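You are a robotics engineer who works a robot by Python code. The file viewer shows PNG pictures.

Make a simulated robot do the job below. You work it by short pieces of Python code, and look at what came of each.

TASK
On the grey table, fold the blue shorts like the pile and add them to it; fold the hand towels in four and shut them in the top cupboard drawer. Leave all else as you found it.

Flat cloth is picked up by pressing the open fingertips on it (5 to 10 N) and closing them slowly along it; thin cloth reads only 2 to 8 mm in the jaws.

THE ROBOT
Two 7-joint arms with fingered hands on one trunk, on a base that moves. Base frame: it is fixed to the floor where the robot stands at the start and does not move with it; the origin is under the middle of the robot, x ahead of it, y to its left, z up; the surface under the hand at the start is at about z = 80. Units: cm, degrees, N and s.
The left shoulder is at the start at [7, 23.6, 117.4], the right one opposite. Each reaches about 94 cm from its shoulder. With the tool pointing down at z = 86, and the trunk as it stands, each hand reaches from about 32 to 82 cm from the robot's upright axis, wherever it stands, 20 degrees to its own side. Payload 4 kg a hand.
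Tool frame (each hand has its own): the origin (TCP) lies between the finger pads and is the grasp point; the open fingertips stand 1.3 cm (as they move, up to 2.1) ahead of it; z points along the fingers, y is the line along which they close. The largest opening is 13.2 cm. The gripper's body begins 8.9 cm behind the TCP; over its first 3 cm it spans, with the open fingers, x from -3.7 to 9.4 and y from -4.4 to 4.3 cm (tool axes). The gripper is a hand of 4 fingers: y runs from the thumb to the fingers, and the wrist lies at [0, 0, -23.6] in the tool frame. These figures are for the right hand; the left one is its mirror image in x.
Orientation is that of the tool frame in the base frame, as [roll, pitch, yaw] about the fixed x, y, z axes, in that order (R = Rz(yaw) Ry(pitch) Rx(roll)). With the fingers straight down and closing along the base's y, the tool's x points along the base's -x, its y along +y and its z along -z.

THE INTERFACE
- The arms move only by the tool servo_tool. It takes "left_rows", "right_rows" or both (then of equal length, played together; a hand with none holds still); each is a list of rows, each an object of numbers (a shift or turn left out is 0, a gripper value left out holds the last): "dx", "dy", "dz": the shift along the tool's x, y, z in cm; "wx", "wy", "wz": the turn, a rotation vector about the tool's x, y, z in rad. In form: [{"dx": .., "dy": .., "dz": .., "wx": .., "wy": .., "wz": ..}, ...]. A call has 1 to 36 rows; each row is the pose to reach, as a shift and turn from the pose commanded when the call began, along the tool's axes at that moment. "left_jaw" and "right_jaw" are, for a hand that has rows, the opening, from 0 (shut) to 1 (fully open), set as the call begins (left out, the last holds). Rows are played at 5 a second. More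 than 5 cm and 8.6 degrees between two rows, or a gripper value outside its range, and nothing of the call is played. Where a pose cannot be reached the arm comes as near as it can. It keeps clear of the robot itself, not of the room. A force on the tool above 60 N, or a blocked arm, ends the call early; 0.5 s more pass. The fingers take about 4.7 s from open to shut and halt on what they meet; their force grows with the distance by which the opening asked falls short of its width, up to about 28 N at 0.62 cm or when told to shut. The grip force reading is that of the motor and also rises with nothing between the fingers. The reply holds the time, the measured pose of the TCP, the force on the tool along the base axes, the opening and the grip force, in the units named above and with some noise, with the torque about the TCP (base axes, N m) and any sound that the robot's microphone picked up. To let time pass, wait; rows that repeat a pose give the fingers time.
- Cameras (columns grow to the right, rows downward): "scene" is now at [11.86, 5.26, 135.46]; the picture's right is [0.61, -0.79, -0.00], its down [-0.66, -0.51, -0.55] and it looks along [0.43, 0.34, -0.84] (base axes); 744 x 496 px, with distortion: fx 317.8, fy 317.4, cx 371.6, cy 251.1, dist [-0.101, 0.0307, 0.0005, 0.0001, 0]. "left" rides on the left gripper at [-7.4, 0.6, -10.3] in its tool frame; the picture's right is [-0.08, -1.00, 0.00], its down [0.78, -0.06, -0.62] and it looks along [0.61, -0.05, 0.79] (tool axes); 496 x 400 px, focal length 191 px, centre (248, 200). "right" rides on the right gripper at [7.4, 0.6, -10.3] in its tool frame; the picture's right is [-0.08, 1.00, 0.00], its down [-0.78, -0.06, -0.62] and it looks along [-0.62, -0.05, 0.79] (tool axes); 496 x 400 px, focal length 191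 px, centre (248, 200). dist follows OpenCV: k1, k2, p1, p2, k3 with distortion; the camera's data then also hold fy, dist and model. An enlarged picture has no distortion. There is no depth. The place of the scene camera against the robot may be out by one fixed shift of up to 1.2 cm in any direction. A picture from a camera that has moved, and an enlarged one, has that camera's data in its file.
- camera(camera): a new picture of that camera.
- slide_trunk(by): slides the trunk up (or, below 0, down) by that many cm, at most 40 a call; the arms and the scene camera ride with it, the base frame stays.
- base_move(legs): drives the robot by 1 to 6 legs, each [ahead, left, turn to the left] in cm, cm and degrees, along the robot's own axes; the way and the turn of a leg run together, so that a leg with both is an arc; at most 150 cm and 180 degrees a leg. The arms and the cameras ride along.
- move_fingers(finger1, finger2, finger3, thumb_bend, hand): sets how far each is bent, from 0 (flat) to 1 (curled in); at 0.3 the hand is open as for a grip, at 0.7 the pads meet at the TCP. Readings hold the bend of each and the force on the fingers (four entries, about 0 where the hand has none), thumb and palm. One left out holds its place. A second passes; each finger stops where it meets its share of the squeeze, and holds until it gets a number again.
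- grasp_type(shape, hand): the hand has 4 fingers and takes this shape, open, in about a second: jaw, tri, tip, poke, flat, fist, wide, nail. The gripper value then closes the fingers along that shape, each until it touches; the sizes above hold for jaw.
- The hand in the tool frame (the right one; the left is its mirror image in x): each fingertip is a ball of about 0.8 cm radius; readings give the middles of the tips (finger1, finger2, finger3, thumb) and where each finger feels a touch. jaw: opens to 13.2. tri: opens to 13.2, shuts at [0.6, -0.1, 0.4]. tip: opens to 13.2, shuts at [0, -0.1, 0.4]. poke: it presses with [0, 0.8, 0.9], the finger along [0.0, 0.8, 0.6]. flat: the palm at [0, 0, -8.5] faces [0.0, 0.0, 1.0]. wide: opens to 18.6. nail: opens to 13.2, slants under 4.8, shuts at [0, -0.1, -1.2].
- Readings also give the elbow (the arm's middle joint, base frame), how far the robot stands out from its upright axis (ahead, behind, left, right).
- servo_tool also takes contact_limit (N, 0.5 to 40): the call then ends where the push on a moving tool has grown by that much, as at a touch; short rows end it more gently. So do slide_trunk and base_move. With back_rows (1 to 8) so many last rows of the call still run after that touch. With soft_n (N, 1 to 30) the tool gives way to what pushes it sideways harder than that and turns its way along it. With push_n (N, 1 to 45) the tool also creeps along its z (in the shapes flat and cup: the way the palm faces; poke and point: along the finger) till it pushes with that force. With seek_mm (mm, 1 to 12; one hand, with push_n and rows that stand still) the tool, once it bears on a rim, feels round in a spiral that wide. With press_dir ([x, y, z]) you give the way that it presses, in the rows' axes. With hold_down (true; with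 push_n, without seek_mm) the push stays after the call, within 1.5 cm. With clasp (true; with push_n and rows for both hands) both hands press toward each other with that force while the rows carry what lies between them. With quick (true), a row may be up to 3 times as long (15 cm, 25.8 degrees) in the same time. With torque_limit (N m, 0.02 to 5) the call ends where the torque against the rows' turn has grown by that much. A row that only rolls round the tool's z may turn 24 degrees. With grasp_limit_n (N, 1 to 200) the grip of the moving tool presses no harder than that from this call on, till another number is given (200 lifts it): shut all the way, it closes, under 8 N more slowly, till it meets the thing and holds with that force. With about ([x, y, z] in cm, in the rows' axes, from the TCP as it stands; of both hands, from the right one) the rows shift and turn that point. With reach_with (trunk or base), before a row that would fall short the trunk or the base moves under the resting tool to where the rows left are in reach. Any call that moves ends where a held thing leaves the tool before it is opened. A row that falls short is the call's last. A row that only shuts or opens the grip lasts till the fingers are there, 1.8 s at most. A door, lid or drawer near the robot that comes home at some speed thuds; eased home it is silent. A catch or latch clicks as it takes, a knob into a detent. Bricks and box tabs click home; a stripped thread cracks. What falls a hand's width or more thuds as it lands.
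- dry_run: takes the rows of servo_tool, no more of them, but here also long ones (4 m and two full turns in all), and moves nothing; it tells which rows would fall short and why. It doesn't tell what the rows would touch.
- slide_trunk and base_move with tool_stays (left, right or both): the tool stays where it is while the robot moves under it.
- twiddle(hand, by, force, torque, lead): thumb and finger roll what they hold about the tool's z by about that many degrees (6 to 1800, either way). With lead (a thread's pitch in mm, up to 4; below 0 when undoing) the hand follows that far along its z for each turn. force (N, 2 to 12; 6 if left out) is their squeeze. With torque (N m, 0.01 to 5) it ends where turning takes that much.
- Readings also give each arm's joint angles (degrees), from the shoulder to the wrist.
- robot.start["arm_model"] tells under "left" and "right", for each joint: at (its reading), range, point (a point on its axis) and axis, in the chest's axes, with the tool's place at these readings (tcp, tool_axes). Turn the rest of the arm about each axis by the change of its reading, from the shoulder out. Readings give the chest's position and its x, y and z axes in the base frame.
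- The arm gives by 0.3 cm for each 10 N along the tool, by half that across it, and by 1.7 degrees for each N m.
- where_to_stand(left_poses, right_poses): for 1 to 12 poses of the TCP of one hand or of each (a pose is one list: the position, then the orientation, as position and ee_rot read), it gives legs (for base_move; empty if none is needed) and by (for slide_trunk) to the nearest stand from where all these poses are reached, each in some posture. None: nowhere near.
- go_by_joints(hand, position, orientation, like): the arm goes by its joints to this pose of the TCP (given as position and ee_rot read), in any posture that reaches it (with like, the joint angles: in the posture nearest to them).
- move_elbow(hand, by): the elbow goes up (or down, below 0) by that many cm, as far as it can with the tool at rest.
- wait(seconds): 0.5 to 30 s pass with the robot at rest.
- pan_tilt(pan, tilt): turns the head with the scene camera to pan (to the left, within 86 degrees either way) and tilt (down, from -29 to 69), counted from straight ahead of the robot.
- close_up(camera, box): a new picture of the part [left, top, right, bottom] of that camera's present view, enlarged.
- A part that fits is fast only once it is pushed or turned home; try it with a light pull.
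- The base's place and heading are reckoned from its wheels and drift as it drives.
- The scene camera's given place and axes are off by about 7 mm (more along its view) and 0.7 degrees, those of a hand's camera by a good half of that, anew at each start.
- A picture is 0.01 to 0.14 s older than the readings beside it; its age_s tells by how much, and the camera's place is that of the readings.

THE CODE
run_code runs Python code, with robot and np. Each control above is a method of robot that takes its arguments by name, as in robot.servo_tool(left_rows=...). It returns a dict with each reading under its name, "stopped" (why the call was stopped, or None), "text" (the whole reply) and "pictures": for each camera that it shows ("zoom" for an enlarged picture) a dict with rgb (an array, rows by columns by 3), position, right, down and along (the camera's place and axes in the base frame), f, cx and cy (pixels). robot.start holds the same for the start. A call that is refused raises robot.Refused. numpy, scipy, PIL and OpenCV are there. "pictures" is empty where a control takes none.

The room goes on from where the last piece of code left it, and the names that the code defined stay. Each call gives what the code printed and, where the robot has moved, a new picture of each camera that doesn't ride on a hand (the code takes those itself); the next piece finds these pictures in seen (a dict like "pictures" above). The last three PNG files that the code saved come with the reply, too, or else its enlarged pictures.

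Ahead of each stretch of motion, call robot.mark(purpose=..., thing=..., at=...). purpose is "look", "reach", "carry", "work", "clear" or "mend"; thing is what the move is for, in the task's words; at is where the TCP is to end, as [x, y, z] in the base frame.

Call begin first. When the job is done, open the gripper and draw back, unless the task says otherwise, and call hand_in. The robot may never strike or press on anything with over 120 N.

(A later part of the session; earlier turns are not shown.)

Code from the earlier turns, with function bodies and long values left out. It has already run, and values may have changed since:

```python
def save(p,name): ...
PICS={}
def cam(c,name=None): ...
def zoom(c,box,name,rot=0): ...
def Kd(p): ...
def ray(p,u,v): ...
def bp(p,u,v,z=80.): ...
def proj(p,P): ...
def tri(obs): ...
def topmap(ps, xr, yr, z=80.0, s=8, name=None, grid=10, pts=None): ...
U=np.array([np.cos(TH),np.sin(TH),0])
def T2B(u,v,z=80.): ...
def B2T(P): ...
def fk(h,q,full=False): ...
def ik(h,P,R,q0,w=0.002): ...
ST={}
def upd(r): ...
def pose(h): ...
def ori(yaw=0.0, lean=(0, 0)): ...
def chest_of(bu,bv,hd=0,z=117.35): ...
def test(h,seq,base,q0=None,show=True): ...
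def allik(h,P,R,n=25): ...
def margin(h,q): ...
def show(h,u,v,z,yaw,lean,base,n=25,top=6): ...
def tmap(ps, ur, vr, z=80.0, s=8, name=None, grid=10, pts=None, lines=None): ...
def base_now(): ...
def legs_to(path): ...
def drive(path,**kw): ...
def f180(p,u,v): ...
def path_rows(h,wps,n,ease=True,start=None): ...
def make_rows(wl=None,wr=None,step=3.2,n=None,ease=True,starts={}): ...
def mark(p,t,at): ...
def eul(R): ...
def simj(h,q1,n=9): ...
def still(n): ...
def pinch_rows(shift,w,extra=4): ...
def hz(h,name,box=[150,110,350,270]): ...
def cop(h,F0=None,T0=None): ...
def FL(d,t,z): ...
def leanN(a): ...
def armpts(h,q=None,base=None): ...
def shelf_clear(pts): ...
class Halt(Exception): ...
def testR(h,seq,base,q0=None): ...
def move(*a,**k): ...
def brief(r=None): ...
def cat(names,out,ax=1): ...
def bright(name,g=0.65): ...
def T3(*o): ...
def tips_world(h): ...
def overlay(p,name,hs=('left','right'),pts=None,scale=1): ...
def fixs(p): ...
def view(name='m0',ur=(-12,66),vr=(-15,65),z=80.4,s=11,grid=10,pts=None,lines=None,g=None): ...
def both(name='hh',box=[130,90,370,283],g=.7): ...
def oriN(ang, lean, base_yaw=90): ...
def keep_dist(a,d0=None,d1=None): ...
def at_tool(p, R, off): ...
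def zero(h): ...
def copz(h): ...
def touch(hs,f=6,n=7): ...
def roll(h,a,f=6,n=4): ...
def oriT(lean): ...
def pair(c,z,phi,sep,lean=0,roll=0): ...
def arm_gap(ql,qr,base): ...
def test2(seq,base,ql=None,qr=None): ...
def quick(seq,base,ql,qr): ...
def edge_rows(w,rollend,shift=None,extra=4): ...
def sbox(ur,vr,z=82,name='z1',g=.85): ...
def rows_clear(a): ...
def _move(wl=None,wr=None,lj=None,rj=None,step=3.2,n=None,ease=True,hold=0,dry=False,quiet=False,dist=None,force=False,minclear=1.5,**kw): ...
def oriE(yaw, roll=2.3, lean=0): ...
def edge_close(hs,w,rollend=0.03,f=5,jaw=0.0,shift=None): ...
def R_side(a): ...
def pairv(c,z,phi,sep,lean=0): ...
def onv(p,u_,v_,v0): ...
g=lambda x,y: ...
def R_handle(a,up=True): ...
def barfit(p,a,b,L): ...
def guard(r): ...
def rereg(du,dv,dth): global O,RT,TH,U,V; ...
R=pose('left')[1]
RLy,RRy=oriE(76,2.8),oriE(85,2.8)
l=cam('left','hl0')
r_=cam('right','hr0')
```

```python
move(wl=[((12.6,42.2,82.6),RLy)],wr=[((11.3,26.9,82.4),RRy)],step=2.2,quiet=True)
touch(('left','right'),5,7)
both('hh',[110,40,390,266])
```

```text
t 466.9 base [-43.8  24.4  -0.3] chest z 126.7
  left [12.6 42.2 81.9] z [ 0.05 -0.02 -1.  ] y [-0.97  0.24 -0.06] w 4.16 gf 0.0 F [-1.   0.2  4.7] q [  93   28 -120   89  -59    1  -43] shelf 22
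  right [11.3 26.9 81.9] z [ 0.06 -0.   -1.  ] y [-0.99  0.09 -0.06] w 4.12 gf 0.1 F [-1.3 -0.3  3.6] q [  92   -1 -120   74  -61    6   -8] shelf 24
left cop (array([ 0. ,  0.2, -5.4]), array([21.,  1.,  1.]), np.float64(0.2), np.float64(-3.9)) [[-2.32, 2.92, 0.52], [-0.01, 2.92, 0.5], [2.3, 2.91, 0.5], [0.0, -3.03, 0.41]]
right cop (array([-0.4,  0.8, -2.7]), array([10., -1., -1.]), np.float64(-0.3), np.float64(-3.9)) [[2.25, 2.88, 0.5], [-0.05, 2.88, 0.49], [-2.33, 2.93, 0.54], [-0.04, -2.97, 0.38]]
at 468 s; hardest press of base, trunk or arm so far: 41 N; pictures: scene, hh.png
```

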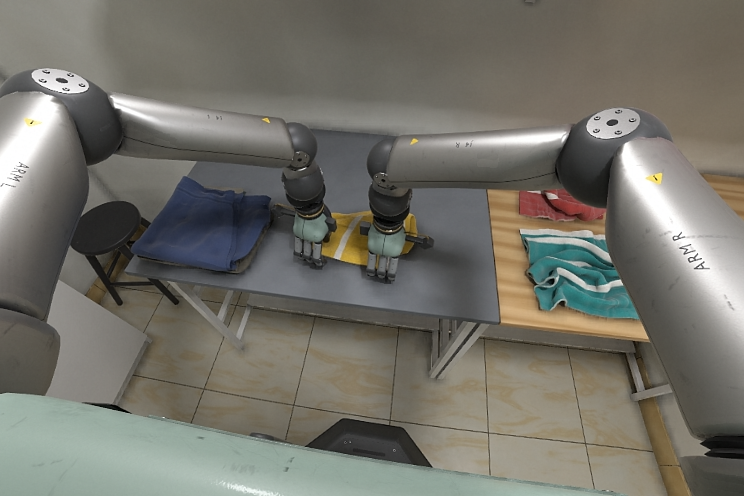

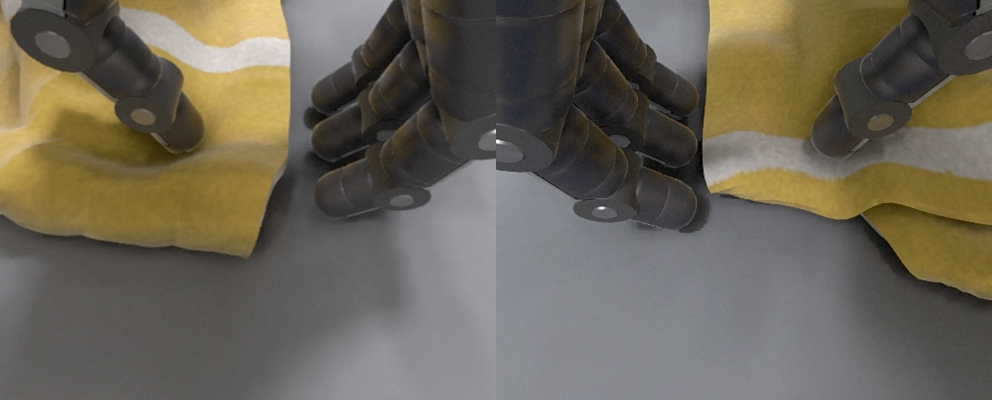

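```python
edge_close(('left','right'),4.1,rollend=0.04,f=5,jaw=0.015)
Pl,Rl=pose('left');Pr,Rr=pose('right'); tl,tr=B2T(Pl),B2T(Pr)
mark('work','yellow hand towel',(13,35,87))
move(wl=[((tl[0],tl[1],87),Rl)],wr=[((tr[0],tr[1],87),Rr)],n=4)
both('hh',[110,40,390,266]); sbox((5,30),(18,52),84,'z1',.7)
```

```text
t 470.8 base [-43.8  24.4  -0.3] chest z 126.7
  left [14.2 41.8 81.9] z [ 0.08 -0.02 -1.  ] y [-0.97  0.24 -0.09] w 0.1 gf 28.1 F [-1.8 -0.4  4.8] q [  93   27 -120   87  -58    0  -44] shelf 22
  right [13.  26.9 82. ] z [ 0.09  0.   -1.  ] y [-0.99  0.08 -0.09] w 0.0 gf 28.2 F [-2.2  0.9  3.6] q [  91   -1 -120   72  -60    5  -10] shelf 24
left [[-2.3, 0.02, 0.41], [-0.03, 0.94, 0.53], [2.32, 0.33, 0.6], [0.03, -1.54, 0.32]]
right [[2.27, -0.96, -0.23], [0.04, 0.88, 0.57], [-2.33, 0.19, 0.64], [-0.01, -1.23, 0.28]]
t 472.6 base [-43.8  24.4  -0.3] chest z 126.7
  left [14.3 41.8 86.9] z [ 0.08 -0.02 -1.  ] y [-0.97  0.24 -0.08] w 0.0 gf 28.2 F [-0.8 -2.6 -0.9] q [  98   29 -118   91  -63    2  -43] shelf 19
  right [13.  26.9 86.9] z [ 0.09 -0.   -1.  ] y [-0.99  0.08 -0.09] w 0.0 gf 27.8 F [ 0.3  1.9 -0.3] q [  96    0 -117   76  -64    7   -8] shelf 21
at 473 s; hardest press of base, trunk or arm so far: 41 N; pictures: scene, hh.png, z1.png
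```

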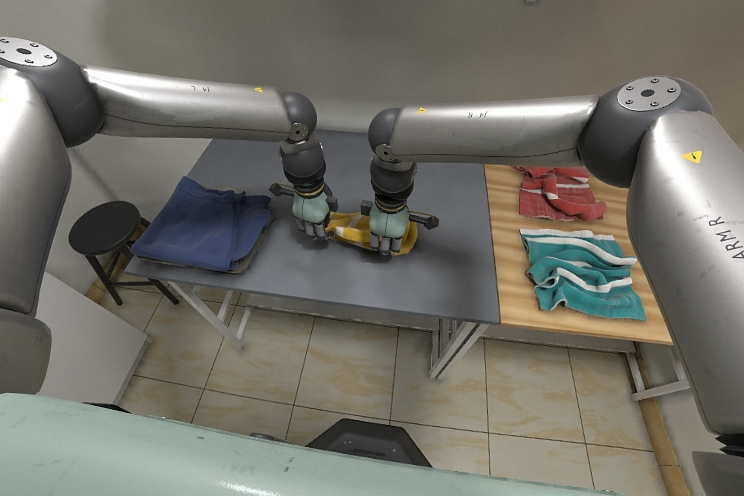

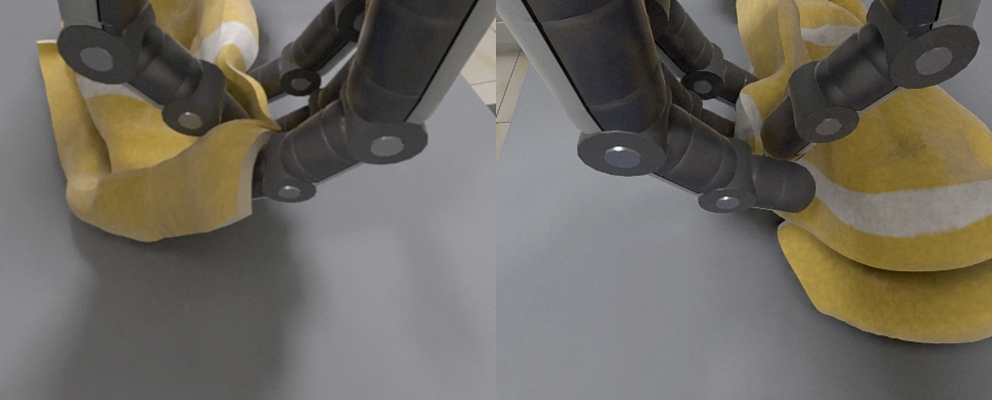

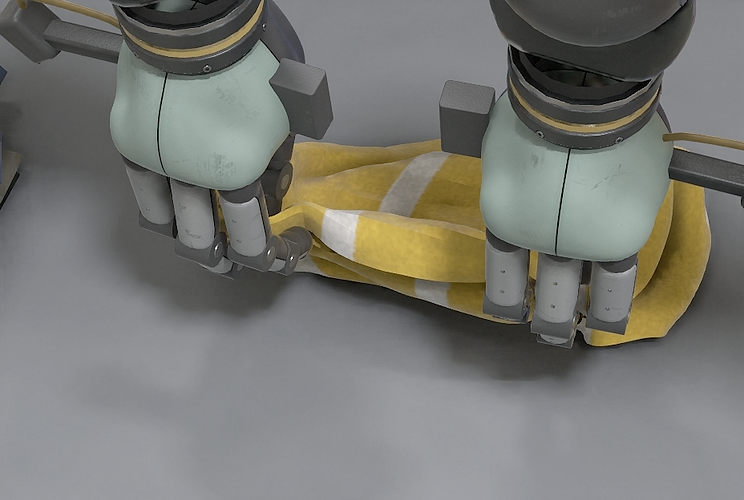

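```python
zoom('scene',[310,215,385,265],'z0'); bright('z0',.55)
a=zoom('left',[170,90,330,260],'z1',180); bright('z1',.6)
b=zoom('right',[170,150,330,330],'z2',180); bright('z2',.6)
print(ST['left_fingertips'],ST['right_fingertips'])
```

```text
[[-2.34, -0.85, -0.14], [0.01, 0.98, 0.54], [2.31, -0.21, 0.39], [-0.03, -1.06, 0.34]] [[2.27, -0.96, -0.23], [0.04, 0.88, 0.57], [-2.32, 0.04, 0.51], [0.05, -1.08, 0.34]]
at 473 s; hardest press of base, trunk or arm so far: 41 N; pictures: z0.png, z1.png, z2.png
```

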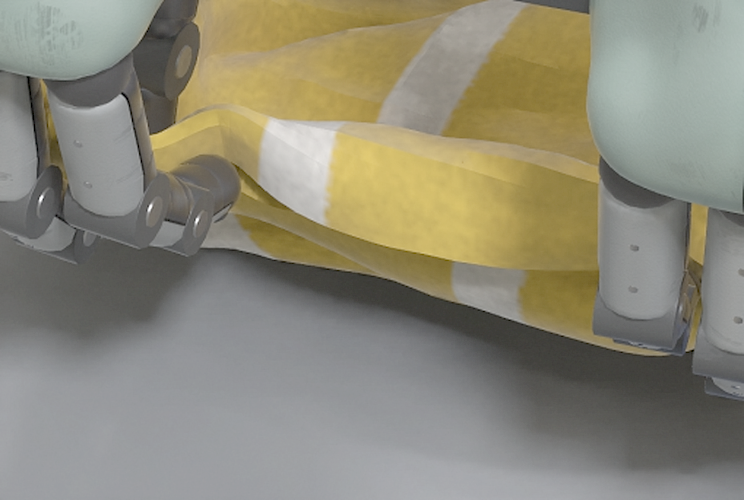

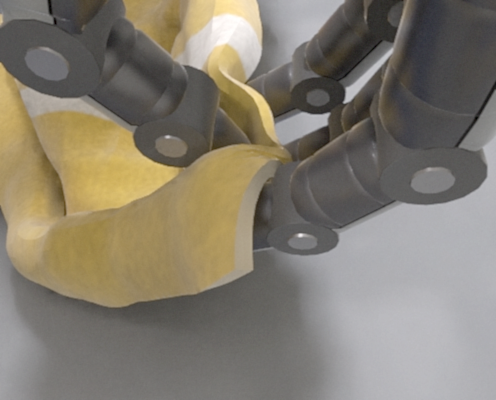

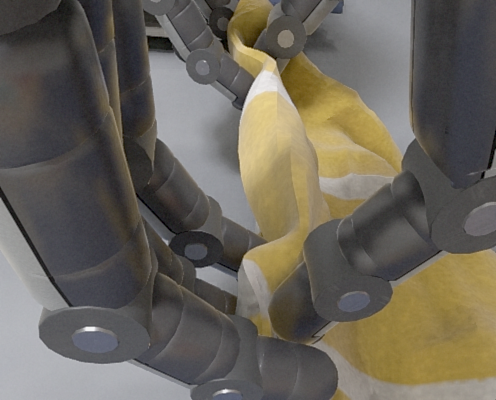

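```python
move(wl=[((15.5,41.4,95),Rl)],wr=[((14.6,27.1,95),Rr)],n=6)
zoom('scene',[280,170,430,280],'z0'); bright('z0',.55)
both('hh',[110,40,390,330])
```

```text
t 474.2 base [-43.8  24.4  -0.3] chest z 126.8
  left [15.5 41.4 94.9] z [ 0.08 -0.02 -1.  ] y [-0.97  0.24 -0.09] w 0.0 gf 28.2 F [-0.8 -1.3 -1.2] q [ 106   29 -115   92  -68    9  -42] shelf 15
  right [14.6 27.  95. ] z [ 0.09 -0.   -1.  ] y [-0.99  0.08 -0.09] w 0.0 gf 28.1 F [-0.   0.8 -0.3] q [ 104    1 -113   76  -70   13  -10] shelf 17
at 474 s; hardest press of base, trunk or arm so far: 41 N; pictures: scene, z0.png, hh.png
```

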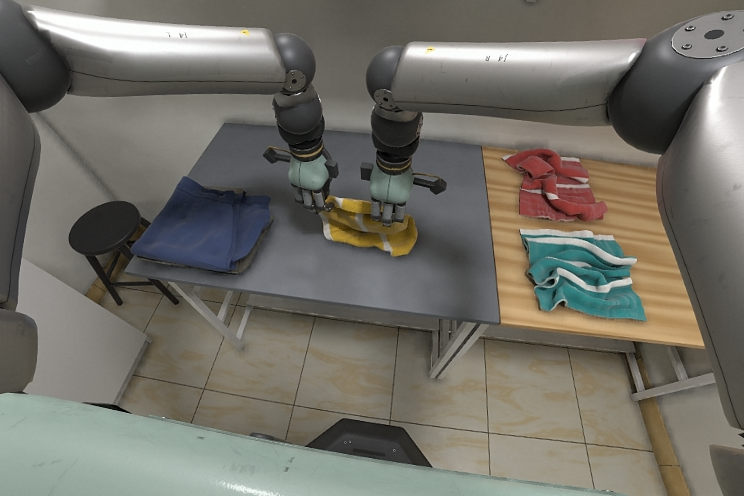

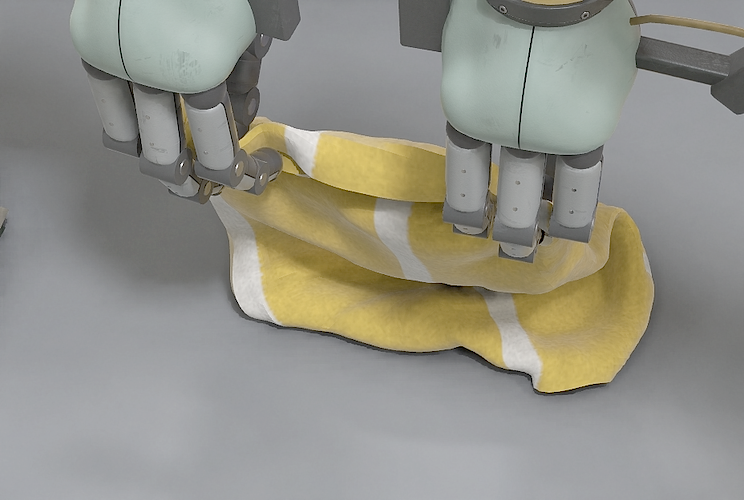

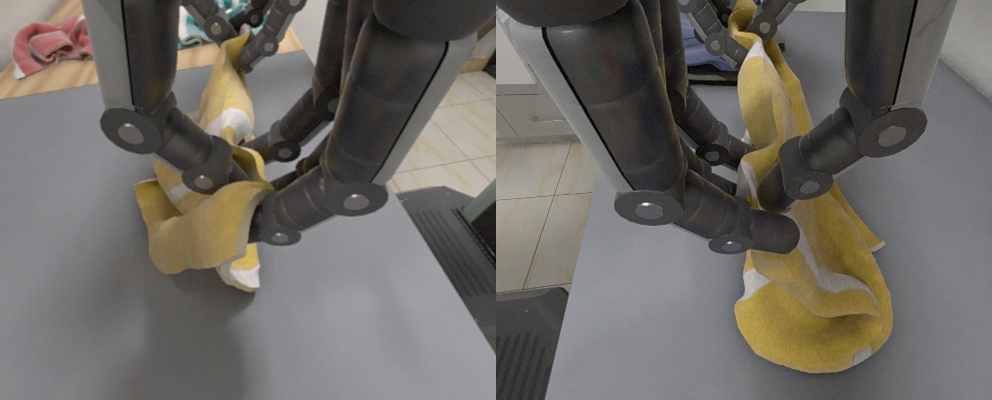

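```python
wl_,wr_=pair((10,34),109.5,86,14.2,lean=5)
move(wl=[((14,41.2,104),Rl),wl_],wr=[((13.2,27.0,104),Rr),wr_],step=2.6)
zoom('scene',[240,110,470,300],'z0'); bright('z0',.55)
both('hh',[110,40,390,330])
```

```text
t 477.3 base [-43.8  24.4  -0.3] chest z 126.8
  left [ 10.4  41.1 109.5] z [ 0.09 -0.01 -1.  ] y [-0.99  0.07 -0.09] w 0.0 gf 28.5 F [-0.9 -1.5 -0.8] q [ 128   31 -118  105  -73   24  -24] shelf 18
  right [  9.4  27.  109.5] z [ 0.09 -0.01 -1.  ] y [-0.99  0.08 -0.09] w 0.0 gf 28.0 F [ 0.1  0.8 -0.4] q [ 125    3 -112   90  -70   30    0] shelf 19
at 480 s; hardest press of base, trunk or arm so far: 41 N; pictures: scene, z0.png, hh.png
```

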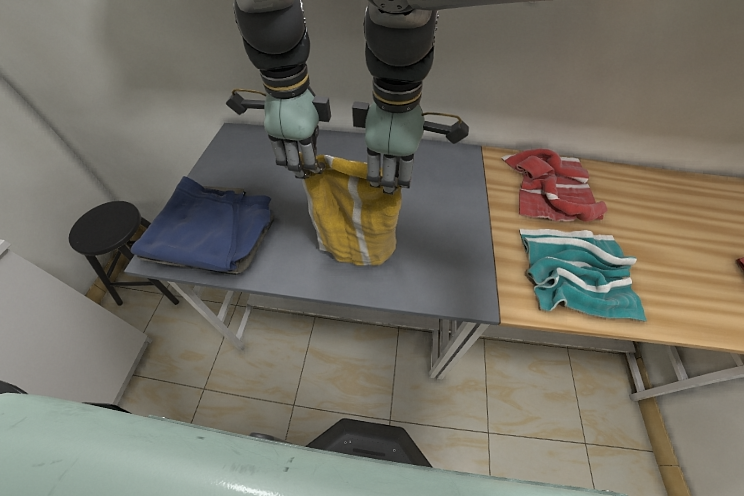

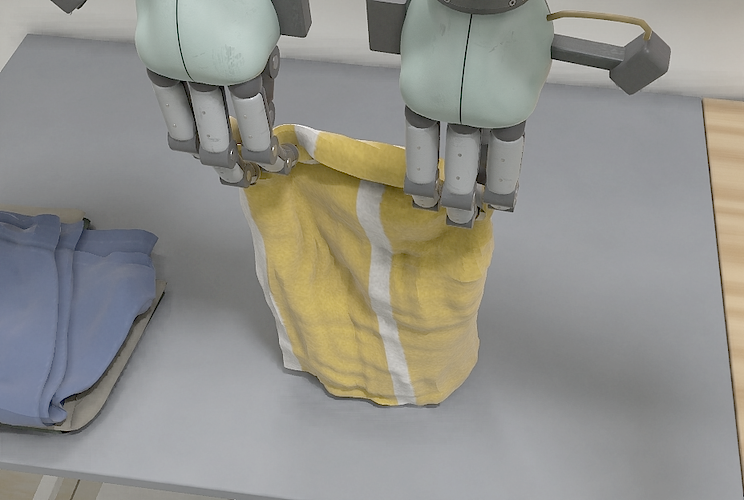

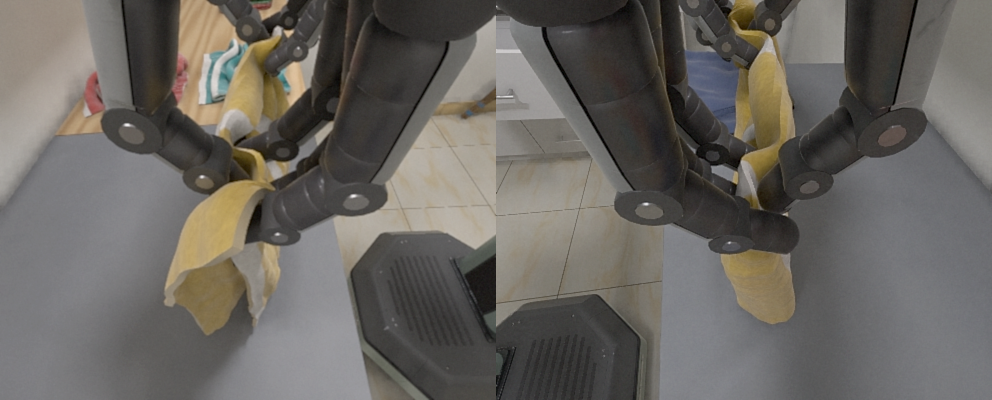

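```python
z0=fixs(PICS['z0']); 
def onu(p,a,b,u0):
    o,r=ray(p,a,b); t=(u0-B2T(o)[0])/(r@U); return B2T(o+t*r).round(1)
for a in[(287,368),(335,394),(403,405),(440,403),(478,360)]: print(onu(z0,*a,9.5),B2T(bp(z0,*a,80)).round(1))
hl=zoom('left',[230,60,390,230],'z1'); bright('z1',.7); hr=zoom('right',[130,50,300,200],'z2'); bright('z2',.7)
```

```text
[ 9.5 41.  86.5] [13.9 42.8 80. ]
[ 9.5 37.  83.1] [11.5 37.6 80. ]
[ 9.5 30.7 82.6] [11.2 30.9 80. ]
[ 9.5 27.3 83.7] [11.9 27.4 80. ]
[ 9.5 24.4 90.9] [17.4 24.3 80. ]
at 482 s; hardest press of base, trunk or arm so far: 41 N; pictures: z1.png, z2.png
```

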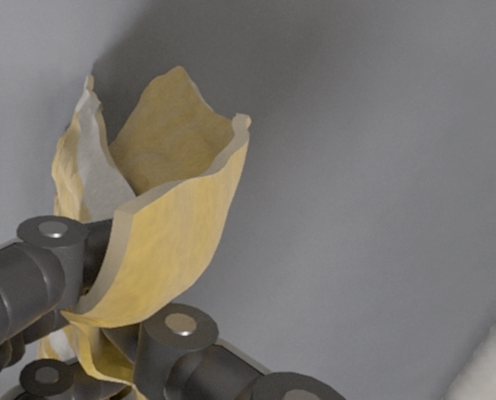

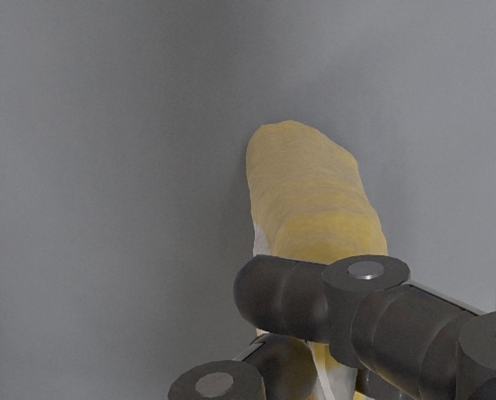

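```python
print(T3((z0,287,368),(hl,91,76)),T3((z0,445,400),(hr,275,123)),T3((z0,470,375),(hr,300,123)))
for zz in(82,84,86): print(zz,B2T(bp(hl,91,76,zz)).round(1),B2T(bp(hl,179,67,zz)).round(1),B2T(bp(hr,280,123,zz)).round(1))
```

```text
(array([12.2, 42.4, 82.2]), array([0.2, 0.2])) (array([18.4, 27.1, 70.4]), array([0.2, 0.2])) (array([13.9, 25.1, 82.4]), array([0.3, 0.3]))
82 [12.1 42.5 82. ] [18.6 43.1 82. ] [15.4 25.3 82. ]
84 [11.9 42.9 84. ] [18.1 43.3 84. ] [15. 25. 84.]
86 [11.8 43.2 86. ] [17.6 43.6 86. ] [14.6 24.7 86. ]
at 482 s; hardest press of base, trunk or arm so far: 41 N; pictures: none, as the robot has not moved
```

```python
def pp(seq,vc,phi,sep):
    L=[];Rr=[]
    e=np.array([np.sin(np.radians(phi)),-np.cos(np.radians(phi))])
    for (s,z,lean) in seq:
        a,b=pair(np.array(vc)+e*s,z,phi,sep,lean=lean); L.append(a); Rr.append(b)
    return dict(wl=L,wr=Rr)
mark('work','yellow hand towel',(14,34,83.3))
W=pp([(-4,109.8,6),(-1.5,107,8),(3.5,103.5,12),(10.5,97.7,18),(17,92,24)],(10,34),86,14.0)
move(**W,step=2.2)
view('m0',(-5,45),(5,60),z=80.6,s=14,grid=5,g=.75)
both('hh',[110,40,390,330])
```

```text
t 485.8 base [-43.8  24.4  -0.3] chest z 126.8
  left [27.4 39.7 92. ] z [ 0.4  -0.03 -0.92] y [-0.91  0.07 -0.4 ] w 0.0 gf 27.7 F [-1.4 -1.9 -1. ] q [ 102   22 -123   80  -50   -4  -35] shelf 14
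  right [26.4 26.  91.9] z [ 0.4  -0.03 -0.92] y [-0.91  0.06 -0.4 ] w 0.0 gf 27.7 F [ 0.1  2.  -0.3] q [ 102   -5 -128   65  -54    3  -11] shelf 16
at 486 s; hardest press of base, trunk or arm so far: 41 N; pictures: scene, m0.png, hh.png
```

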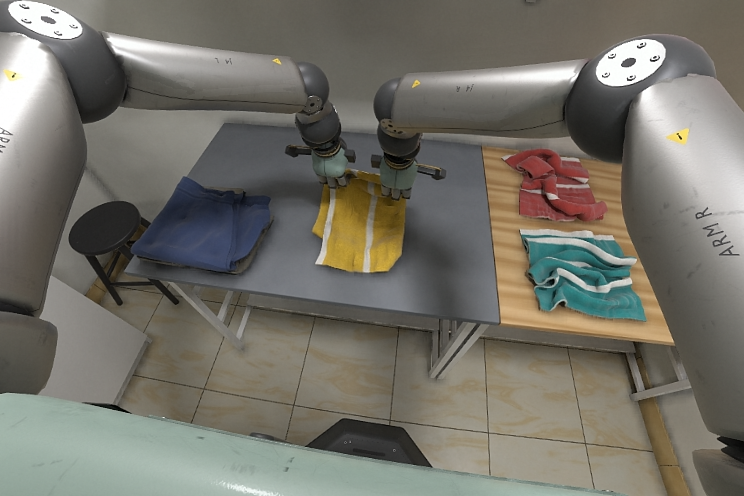

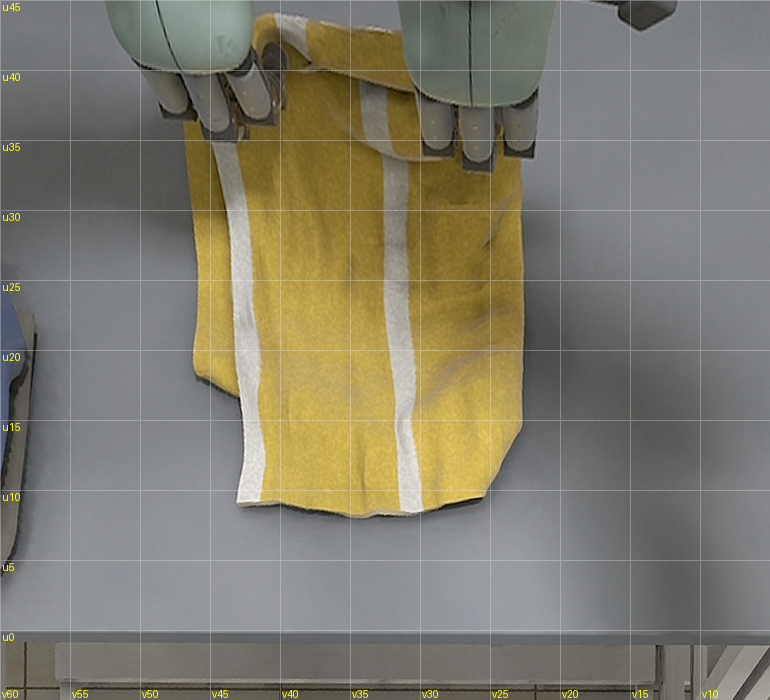

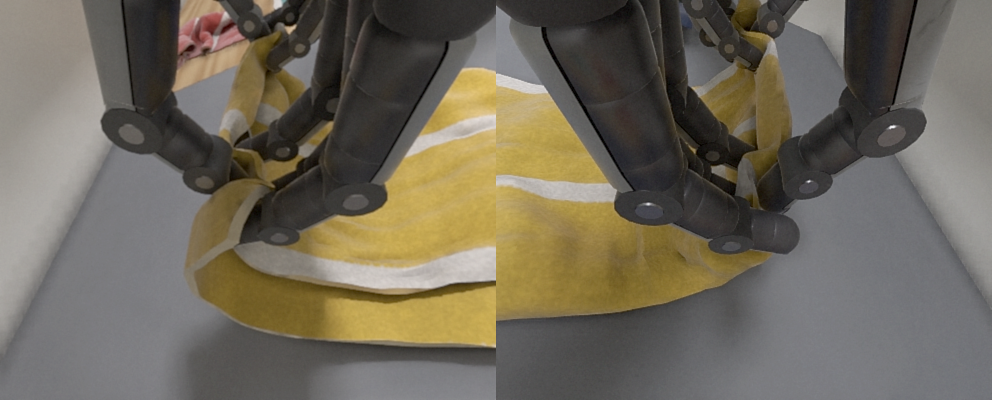

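```python
W=pp([(19,96.5,26),(21,100,28)],(10,34),86,13.8)
move(**W,dry=True)
move(**W,step=2.0)
view('m0',(-5,45),(5,60),z=80.6,s=14,grid=5,g=.75)
both('hh',[110,40,390,330])
```

```text
dry 5 shelf 9.7 ['every row is in reach']
t 487.9 base [-43.8  24.4  -0.3] chest z 126.8
  left [ 31.4  39.5 100.1] z [ 0.47 -0.03 -0.88] y [-0.88  0.06 -0.47] w 0.0 gf 28.0 F [-0.9 -2.  -0.9] q [ 108   22 -120   76  -54   -1  -37] shelf 10
  right [ 30.4  25.6 100.1] z [ 0.47 -0.03 -0.88] y [-0.88  0.06 -0.47] w 0.0 gf 28.4 F [ 0.2  2.4 -0.4] q [ 108   -6 -126   60  -56    7  -15] shelf 12
at 488 s; hardest press of base, trunk or arm so far: 41 N; pictures: scene, m0.png, hh.png
```

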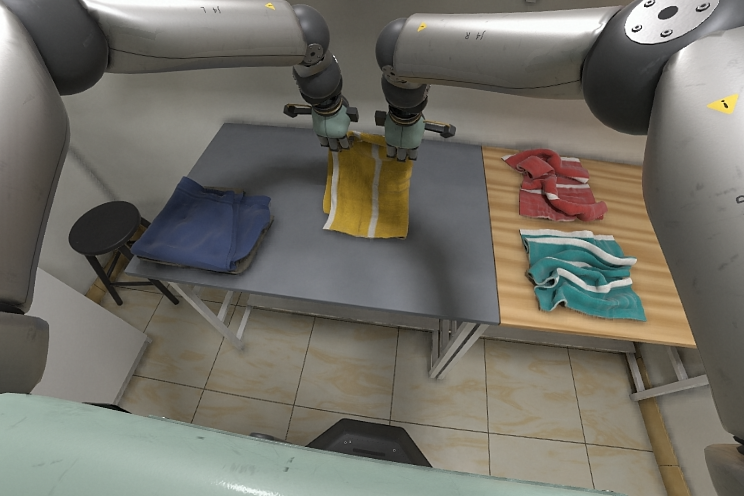

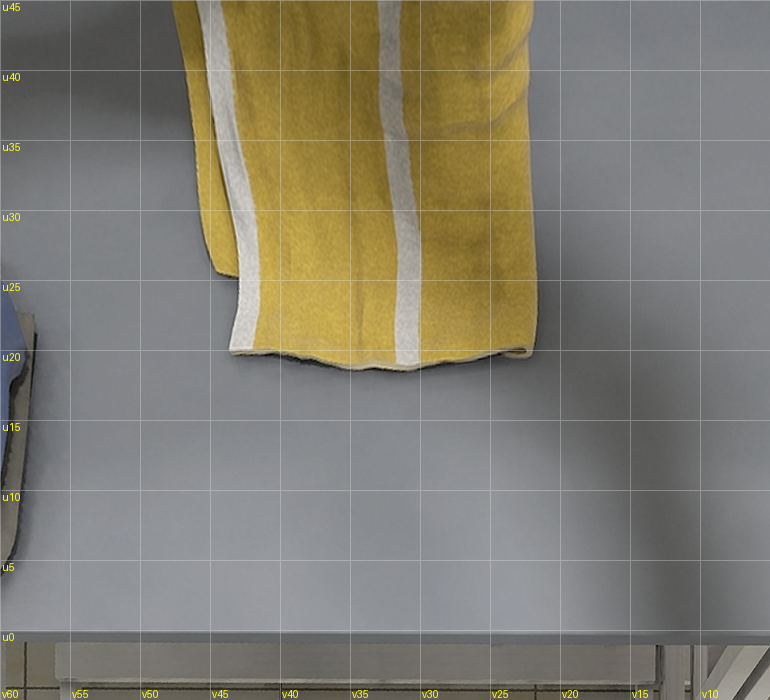

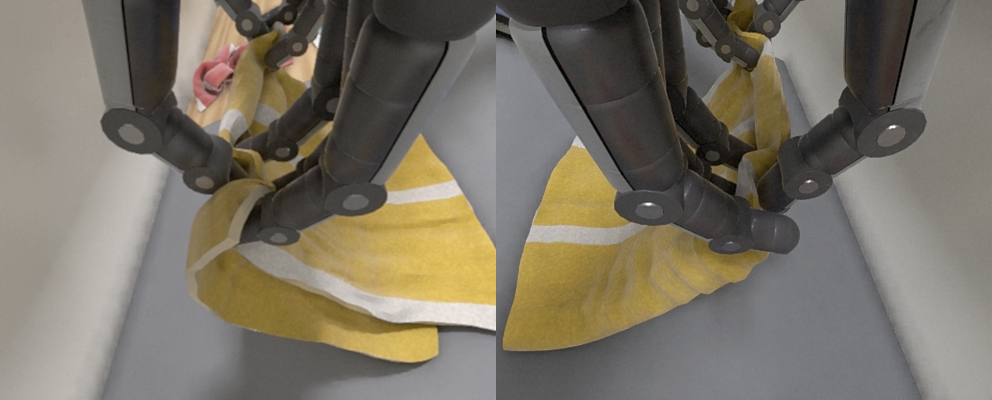

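```python
hl=zoom('left',[100,60,360,270],'z1',180); bright('z1',.65)
hl2=zoom('left',[110,110,210,190],'z2',180); bright('z2',.65)
zoom('scene',[305,185,385,245],'z0'); bright('z0',.6)
```

```text
at 488 s; hardest press of base, trunk or arm so far: 41 N; pictures: z1.png, z2.png, z0.png
```

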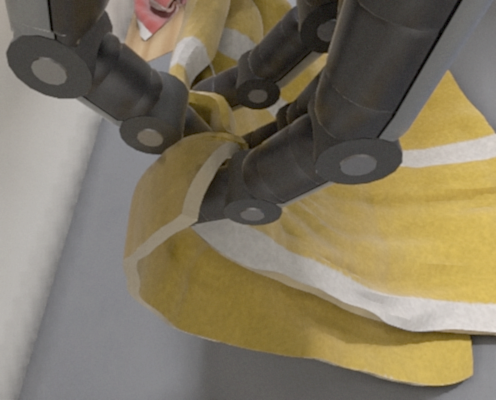

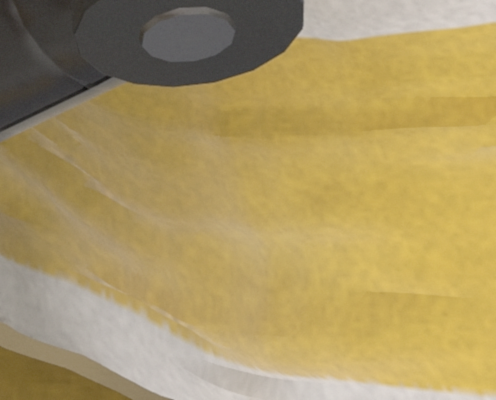

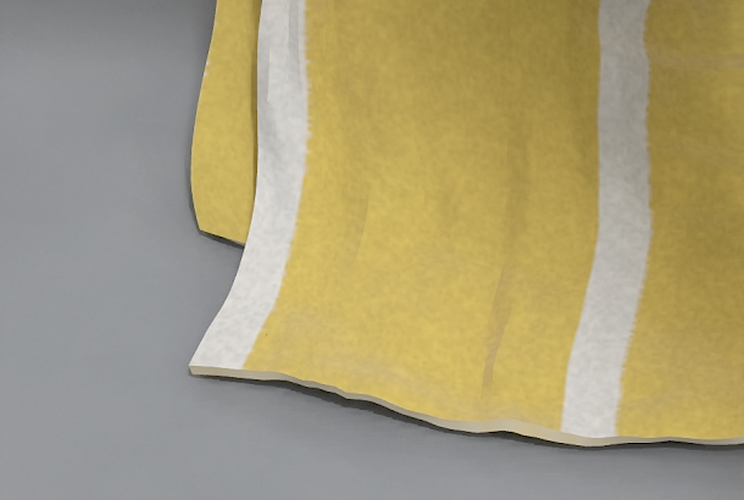

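```python
mark('mend','yellow hand towel',(44.5,31.6,85.3))
r=drive([(-35,34.5,0)],tool_stays='both'); guard(r)
W=pp([(27,93,32),(34.5,85.3,38)],(10,34),86,13.6)
move(**W,dry=True)
```

```text
t 491.3 base [-35.   34.4  -0.2] chest z 126.9
  left [ 31.6  39.  100.1] z [ 0.47 -0.03 -0.88] y [-0.88  0.06 -0.47] w 0.0 gf 28.1 F [-1.1 -1.3 -1. ] q [ 109   15 -115   91  -61   -9  -18] shelf 9
  right [ 30.5  25.1 100.1] z [ 0.47 -0.03 -0.88] y [-0.88  0.07 -0.47] w 0.0 gf 27.8 F [ 0.5  1.8 -0.2] q [ 116   16 -125   97  -56   -6   -6] shelf 10
dry 9 shelf 8.2 ['every row is in reach']
at 492 s; hardest press of base, trunk or arm so far: 41 N; pictures: scene
```

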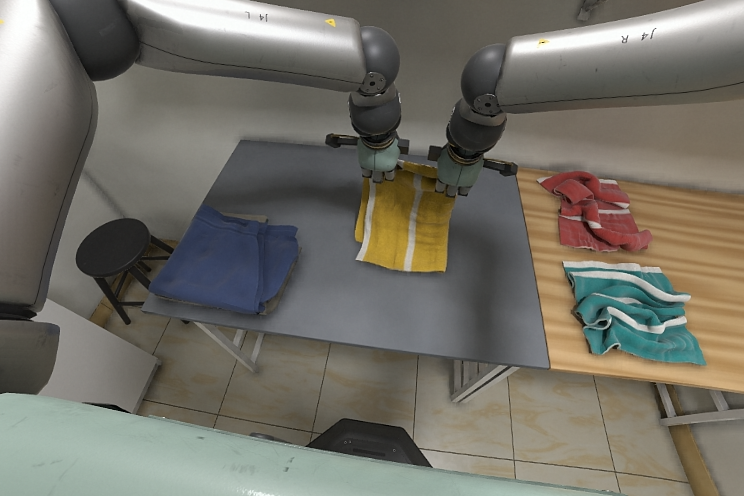

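```python
move(**W,step=2.4,quiet=True)
Pl,Rl=pose('left');Pr,Rr=pose('right'); tl,tr=B2T(Pl),B2T(Pr)
mark('clear','yellow hand towel',(30,30,97))
move(wl=[((tl[0]+1.2,tl[1],86.5),Rl)],wr=[((tr[0]+1.2,tr[1],86.5),Rr)],lj=0.3,rj=0.3,n=6,quiet=True)
wl=[((42,43,92),oriE(86,0,28)),((18,60,101),oriE(86,0,0))]; wr=[((41,25,92),oriE(80,0,28)),((20,24,96),oriE(40,0,0))]
move(wl=wl,wr=wr)
view('m0',(5,58),(0,62),z=80.6,s=13,grid=5,g=.75)
```

```text
t 500.6 base [-35.   34.4  -0.2] chest z 126.9
  left [ 17.9  60.  100.9] z [ 0. -0. -1.] y [-1.    0.07 -0.  ] w 4.22 gf 0.0 F [-0.1  0.3 -0.9] q [ 119   42 -122  105  -73   18  -34] shelf 10
  right [20.  24.1 96.1] z [-0.  0. -1.] y [-0.64  0.77  0.  ] w 4.03 gf 0.0 F [ 0.  -0.4 -0.1] q [ 107   21 -114   94  -72   14   32] shelf 9
at 501 s; hardest press of base, trunk or arm so far: 41 N; pictures: scene, m0.png
```

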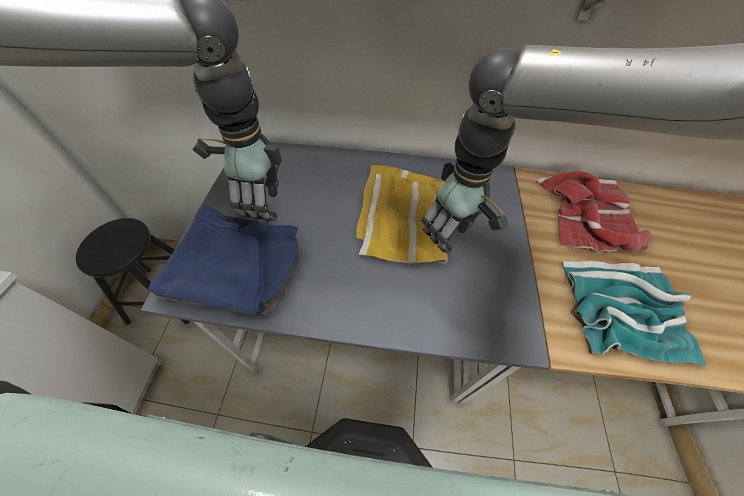

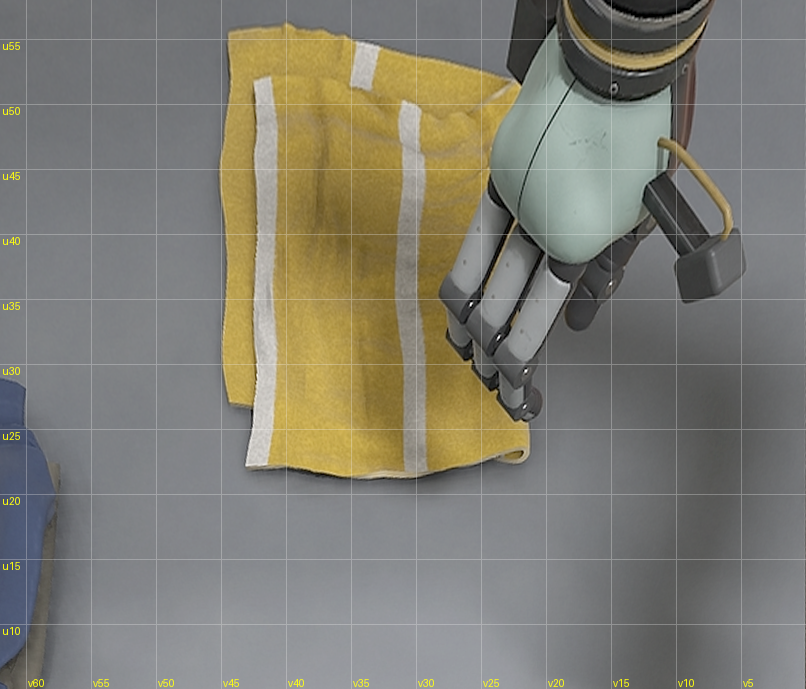

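```python
mark('mend','yellow hand towel',(23.6,41.4,81.7))
RC=oriE(42,1.2)
move(wr=[((23.4,41.3,87.5),RC)],rj=0.37)
r_=cam('right','hr0'); bright('hr0',.7); z=zoom('right',[140,60,360,260],'z1'); bright('z1',.7)
```

```text
t 503.5 base [-35.   34.4  -0.2] chest z 126.8
  left [ 17.9  60.1 100.9] z [ 0. -0. -1.] y [-1.    0.07 -0.  ] w 4.22 gf 0.0 F [-0.6  0.4 -1.3] q [ 119   42 -122  105  -73   18  -34] shelf 10
  right [23.4 41.2 87.4] z [ 0.01 -0.02 -1.  ] y [-0.67  0.74 -0.02] w 4.85 gf 0.2 F [-0.  -0.5  0. ] q [  95  -11 -119   58  -67   18   29] shelf 12
at 504 s; hardest press of base, trunk or arm so far: 41 N; pictures: scene, hr0.png, z1.png
```

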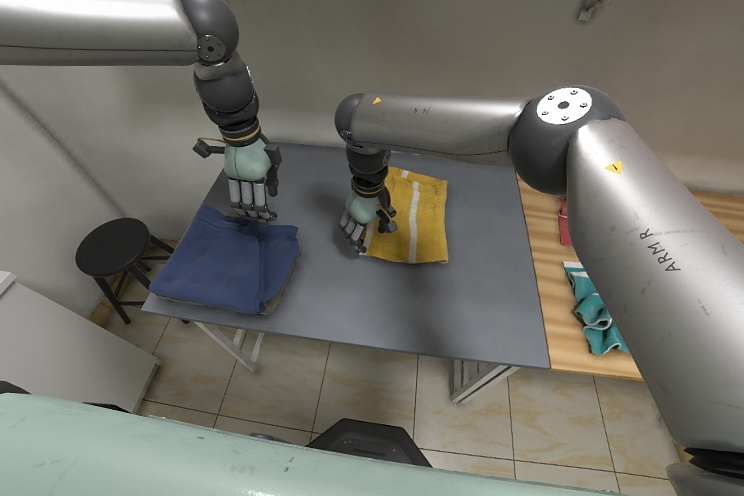

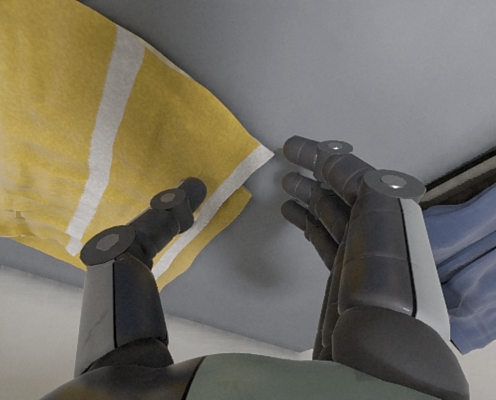

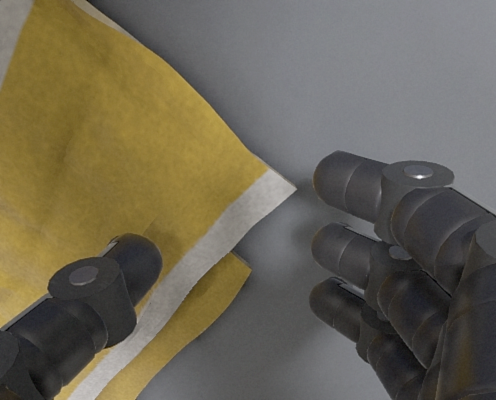

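```python
for zz in (80.4,81): print(zz,[B2T(bp(z,*a,zz)).round(1) for a in[(297,189),(252,269),(230,252),(200,95)]])
print(T3((z,297,189),(PICS['vz'],*proj(PICS['vz'],T2B(22.1,43,80.6)))))
```

```text
80.4 [array([22.4, 43.5, 80.4]), array([27.5, 44.8, 80.4]), array([27.4, 43.2, 80.4]), array([21.7, 37.5, 80.4])]
81 [array([22.2, 43.3, 81. ]), array([27.2, 44.5, 81. ]), array([27. , 42.9, 81. ]), array([21.6, 37.5, 81. ])]
(array([22.1, 43.1, 80.9]), array([0.2, 0.2]))
at 504 s; hardest press of base, trunk or arm so far: 41 N; pictures: none, as the robot has not moved
```

```python
move(wr=[((23.9,41.5,82.2),RC)],step=2.2,quiet=True)
touch(('right',),5,6)
edge_close(('right',),4.85,rollend=0.025,f=5,jaw=0.01)
Pr,Rr=pose('right'); tr=B2T(Pr)
move(wr=[((tr[0]-0.5,tr[1]-2,87),Rr)],n=4)
z=zoom('right',[120,60,380,300],'z1'); bright('z1',.7); sbox((15,35),(28,52),83,'z0',.7)
```

```text
t 506.5 base [-35.   34.4  -0.2] chest z 126.9
  left [ 17.9  60.1 100.9] z [ 0. -0. -1.] y [-1.    0.07 -0.  ] w 4.22 gf 0.1 F [-0.6  0.3 -1.3] q [ 119   42 -122  105  -73   18  -34] shelf 10
  right [23.9 41.5 81.6] z [ 0.02 -0.02 -1.  ] y [-0.67  0.74 -0.03] w 4.88 gf 0.1 F [-0.7 -0.8  4.1] q [  88  -15 -123   48  -64   18   26] shelf 16
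right cop (array([ 0.5, -0. , -4. ]), array([15.,  5.,  4.]), np.float64(1.1), np.float64(-3.7)) [[2.29, 3.23, 0.48], [0.03, 3.19, 0.47], [-2.26, 3.25, 0.49], [-0.02, -3.32, 0.31]]
t 509.4 base [-35.   34.4  -0.2] chest z 126.8
  left [ 17.9  60.1 100.9] z [ 0. -0. -1.] y [-1.    0.07 -0.  ] w 4.22 gf 0.1 F [-0.6  0.2 -1.1] q [ 119   42 -122  105  -73   18  -34] shelf 10
  right [25.3 40.  81.7] z [ 0.03 -0.04 -1.  ] y [-0.67  0.74 -0.05] w 0.0 gf 27.9 F [ 0.5 -1.1  3.1] q [  88  -15 -125   46  -64   18   24] shelf 16
right [[2.32, -0.44, 0.21], [-0.01, 0.34, 0.6], [-2.36, -0.19, 0.44], [-0.01, -0.74, 0.21]]
t 510.8 base [-35.   34.4  -0.2] chest z 126.8
  left [ 17.9  60.1 100.9] z [ 0. -0. -1.] y [-1.    0.07 -0.  ] w 4.22 gf 0.1 F [-0.5  0.1 -1.3] q [ 119   42 -122  105  -73   18  -34] shelf 10
  right [24.8 37.9 86.9] z [ 0.03 -0.04 -1.  ] y [-0.66  0.75 -0.05] w 0.0 gf 13.2 F [-0.  -0.3  0. ] q [  94   -7 -119   59  -68   16   27] shelf 12
at 511 s; hardest press of base, trunk or arm so far: 41 N; pictures: scene, z1.png, z0.png
```

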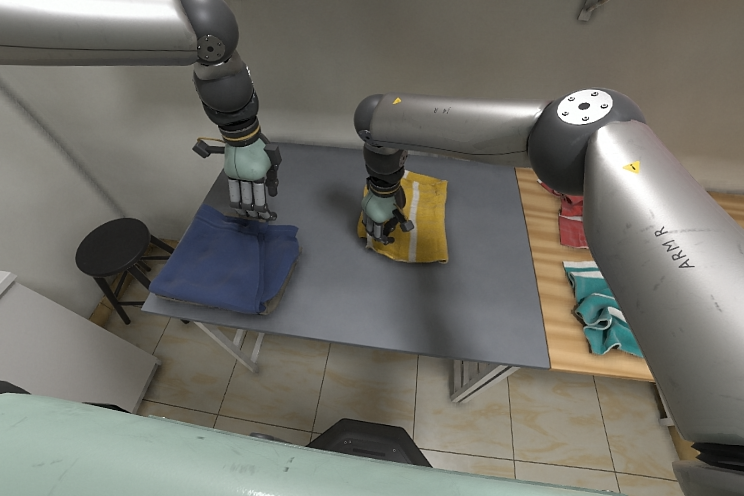

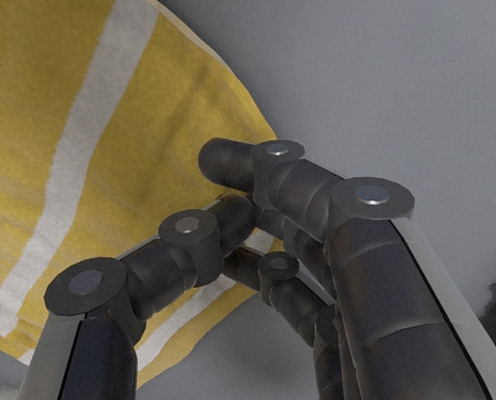

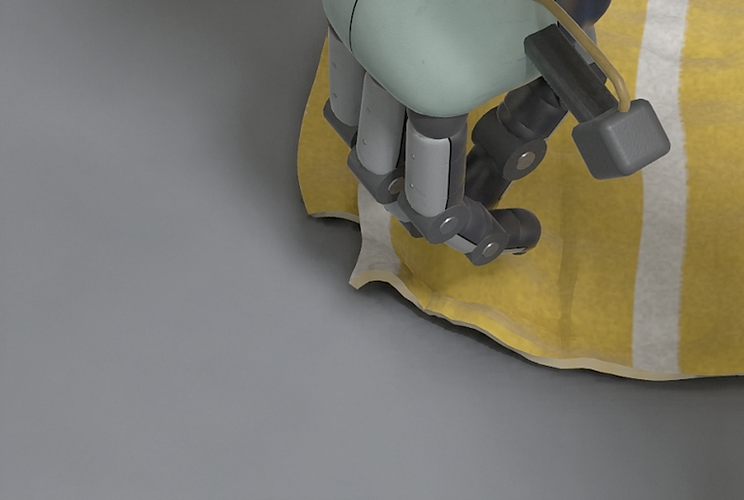

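```python
mark('mend','yellow hand towel',(25,40,81.7))
RC=oriE(80,2.5)
move(wr=[((24.8,40.0,87),RC)],rj=0.42,n=9)
z=zoom('right',[140,60,360,260],'z1'); bright('z1',.7); z0=sbox((17,33),(30,50),81,'z0',.7)
```

```text
t 513.2 base [-35.   34.4  -0.2] chest z 126.8
  left [ 17.9  60.1 100.9] z [ 0. -0. -1.] y [-1.    0.07 -0.  ] w 4.22 gf 0.1 F [-0.5  0.  -1.2] q [ 119   42 -122  105  -73   18  -34] shelf 10
  right [24.7 40.1 87. ] z [ 0.04 -0.01 -1.  ] y [-0.98  0.17 -0.04] w 5.64 gf 0.1 F [-0.1 -0.4 -0.1] q [  97  -10 -124   60  -61   20   -6] shelf 12
at 513 s; hardest press of base, trunk or arm so far: 41 N; pictures: scene, z1.png, z0.png
```

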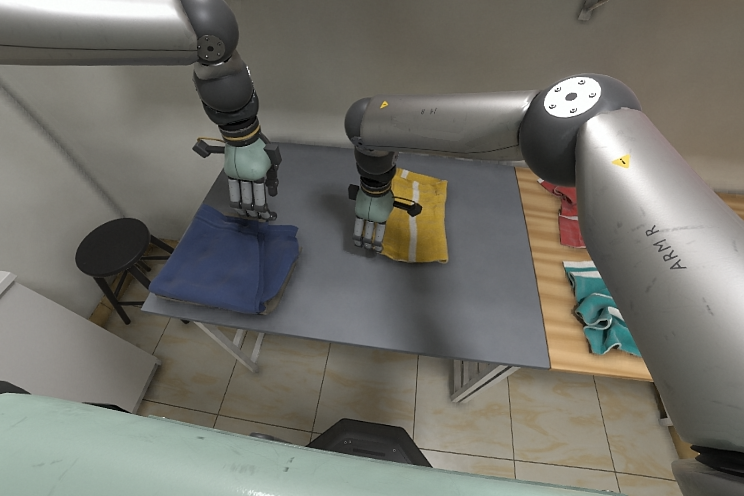

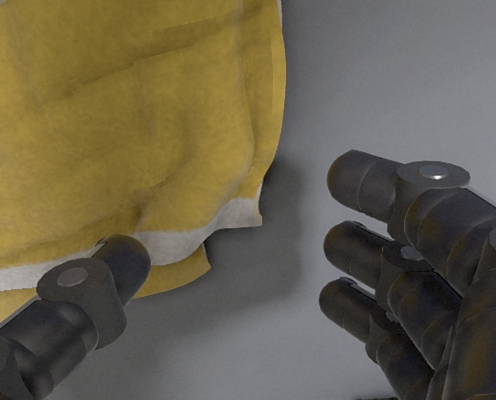

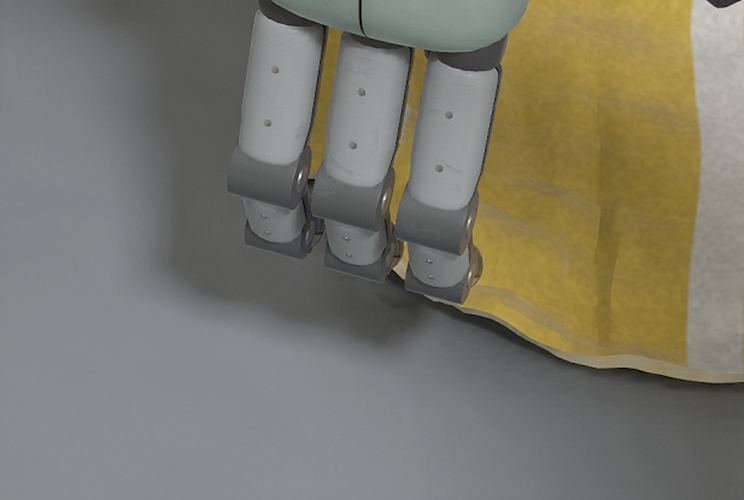

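```python
for zz in (80.4,81.2): print(zz,[B2T(bp(z,*a,zz)).round(1) for a in[(261,226),(264,180),(280,140),(286,80),(211,269),(204,245),(140,262)]])
```

```text
80.4 [array([24.7, 42.5, 80.4]), array([24.1, 40.1, 80.4]), array([23. , 38.5, 80.4]), array([22.3, 36.2, 80.4]), array([28. , 44.5, 80.4]), array([27.9, 42.9, 80.4]), array([31.7, 43.2, 80.4])]
81.2 [array([24.6, 42. , 81.2]), array([24. , 39.8, 81.2]), array([23. , 38.2, 81.2]), array([22.3, 36.1, 81.2]), array([27.8, 44. , 81.2]), array([27.7, 42.5, 81.2]), array([31.3, 42.7, 81.2])]
at 513 s; hardest press of base, trunk or arm so far: 41 N; pictures: none, as the robot has not moved
```

```python
RC=oriE(76,2.8)
move(wr=[((26.5,39.0,82.2),RC)],step=2.2,quiet=True)
touch(('right',),7,6)
z=zoom('right',[140,60,360,260],'z1'); bright('z1',.7)
```

```text
t 516.0 base [-35.   34.4  -0.2] chest z 127.0
  left [ 17.9  60.1 100.9] z [ 0. -0. -1.] y [-1.    0.07 -0.  ] w 4.22 gf 0.0 F [-0.5  0.2 -1.1] q [ 119   42 -122  105  -73   18  -34] shelf 10
  right [26.6 39.  81.6] z [ 0.05 -0.01 -1.  ] y [-0.97  0.23 -0.05] w 5.58 gf 0.1 F [-0.5  0.2  7.1] q [  88  -13 -125   47  -61   18  -11] shelf 16
right cop (array([-0.5,  0.2, -7.1]), array([-13.,   8.,   2.]), np.float64(1.2), np.float64(1.8)) [[2.29, 3.62, 0.56], [-0.02, 3.65, 0.53], [-2.24, 3.58, 0.5], [0.02, -3.75, 0.33]]
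at 516 s; hardest press of base, trunk or arm so far: 41 N; pictures: scene, z1.png
```

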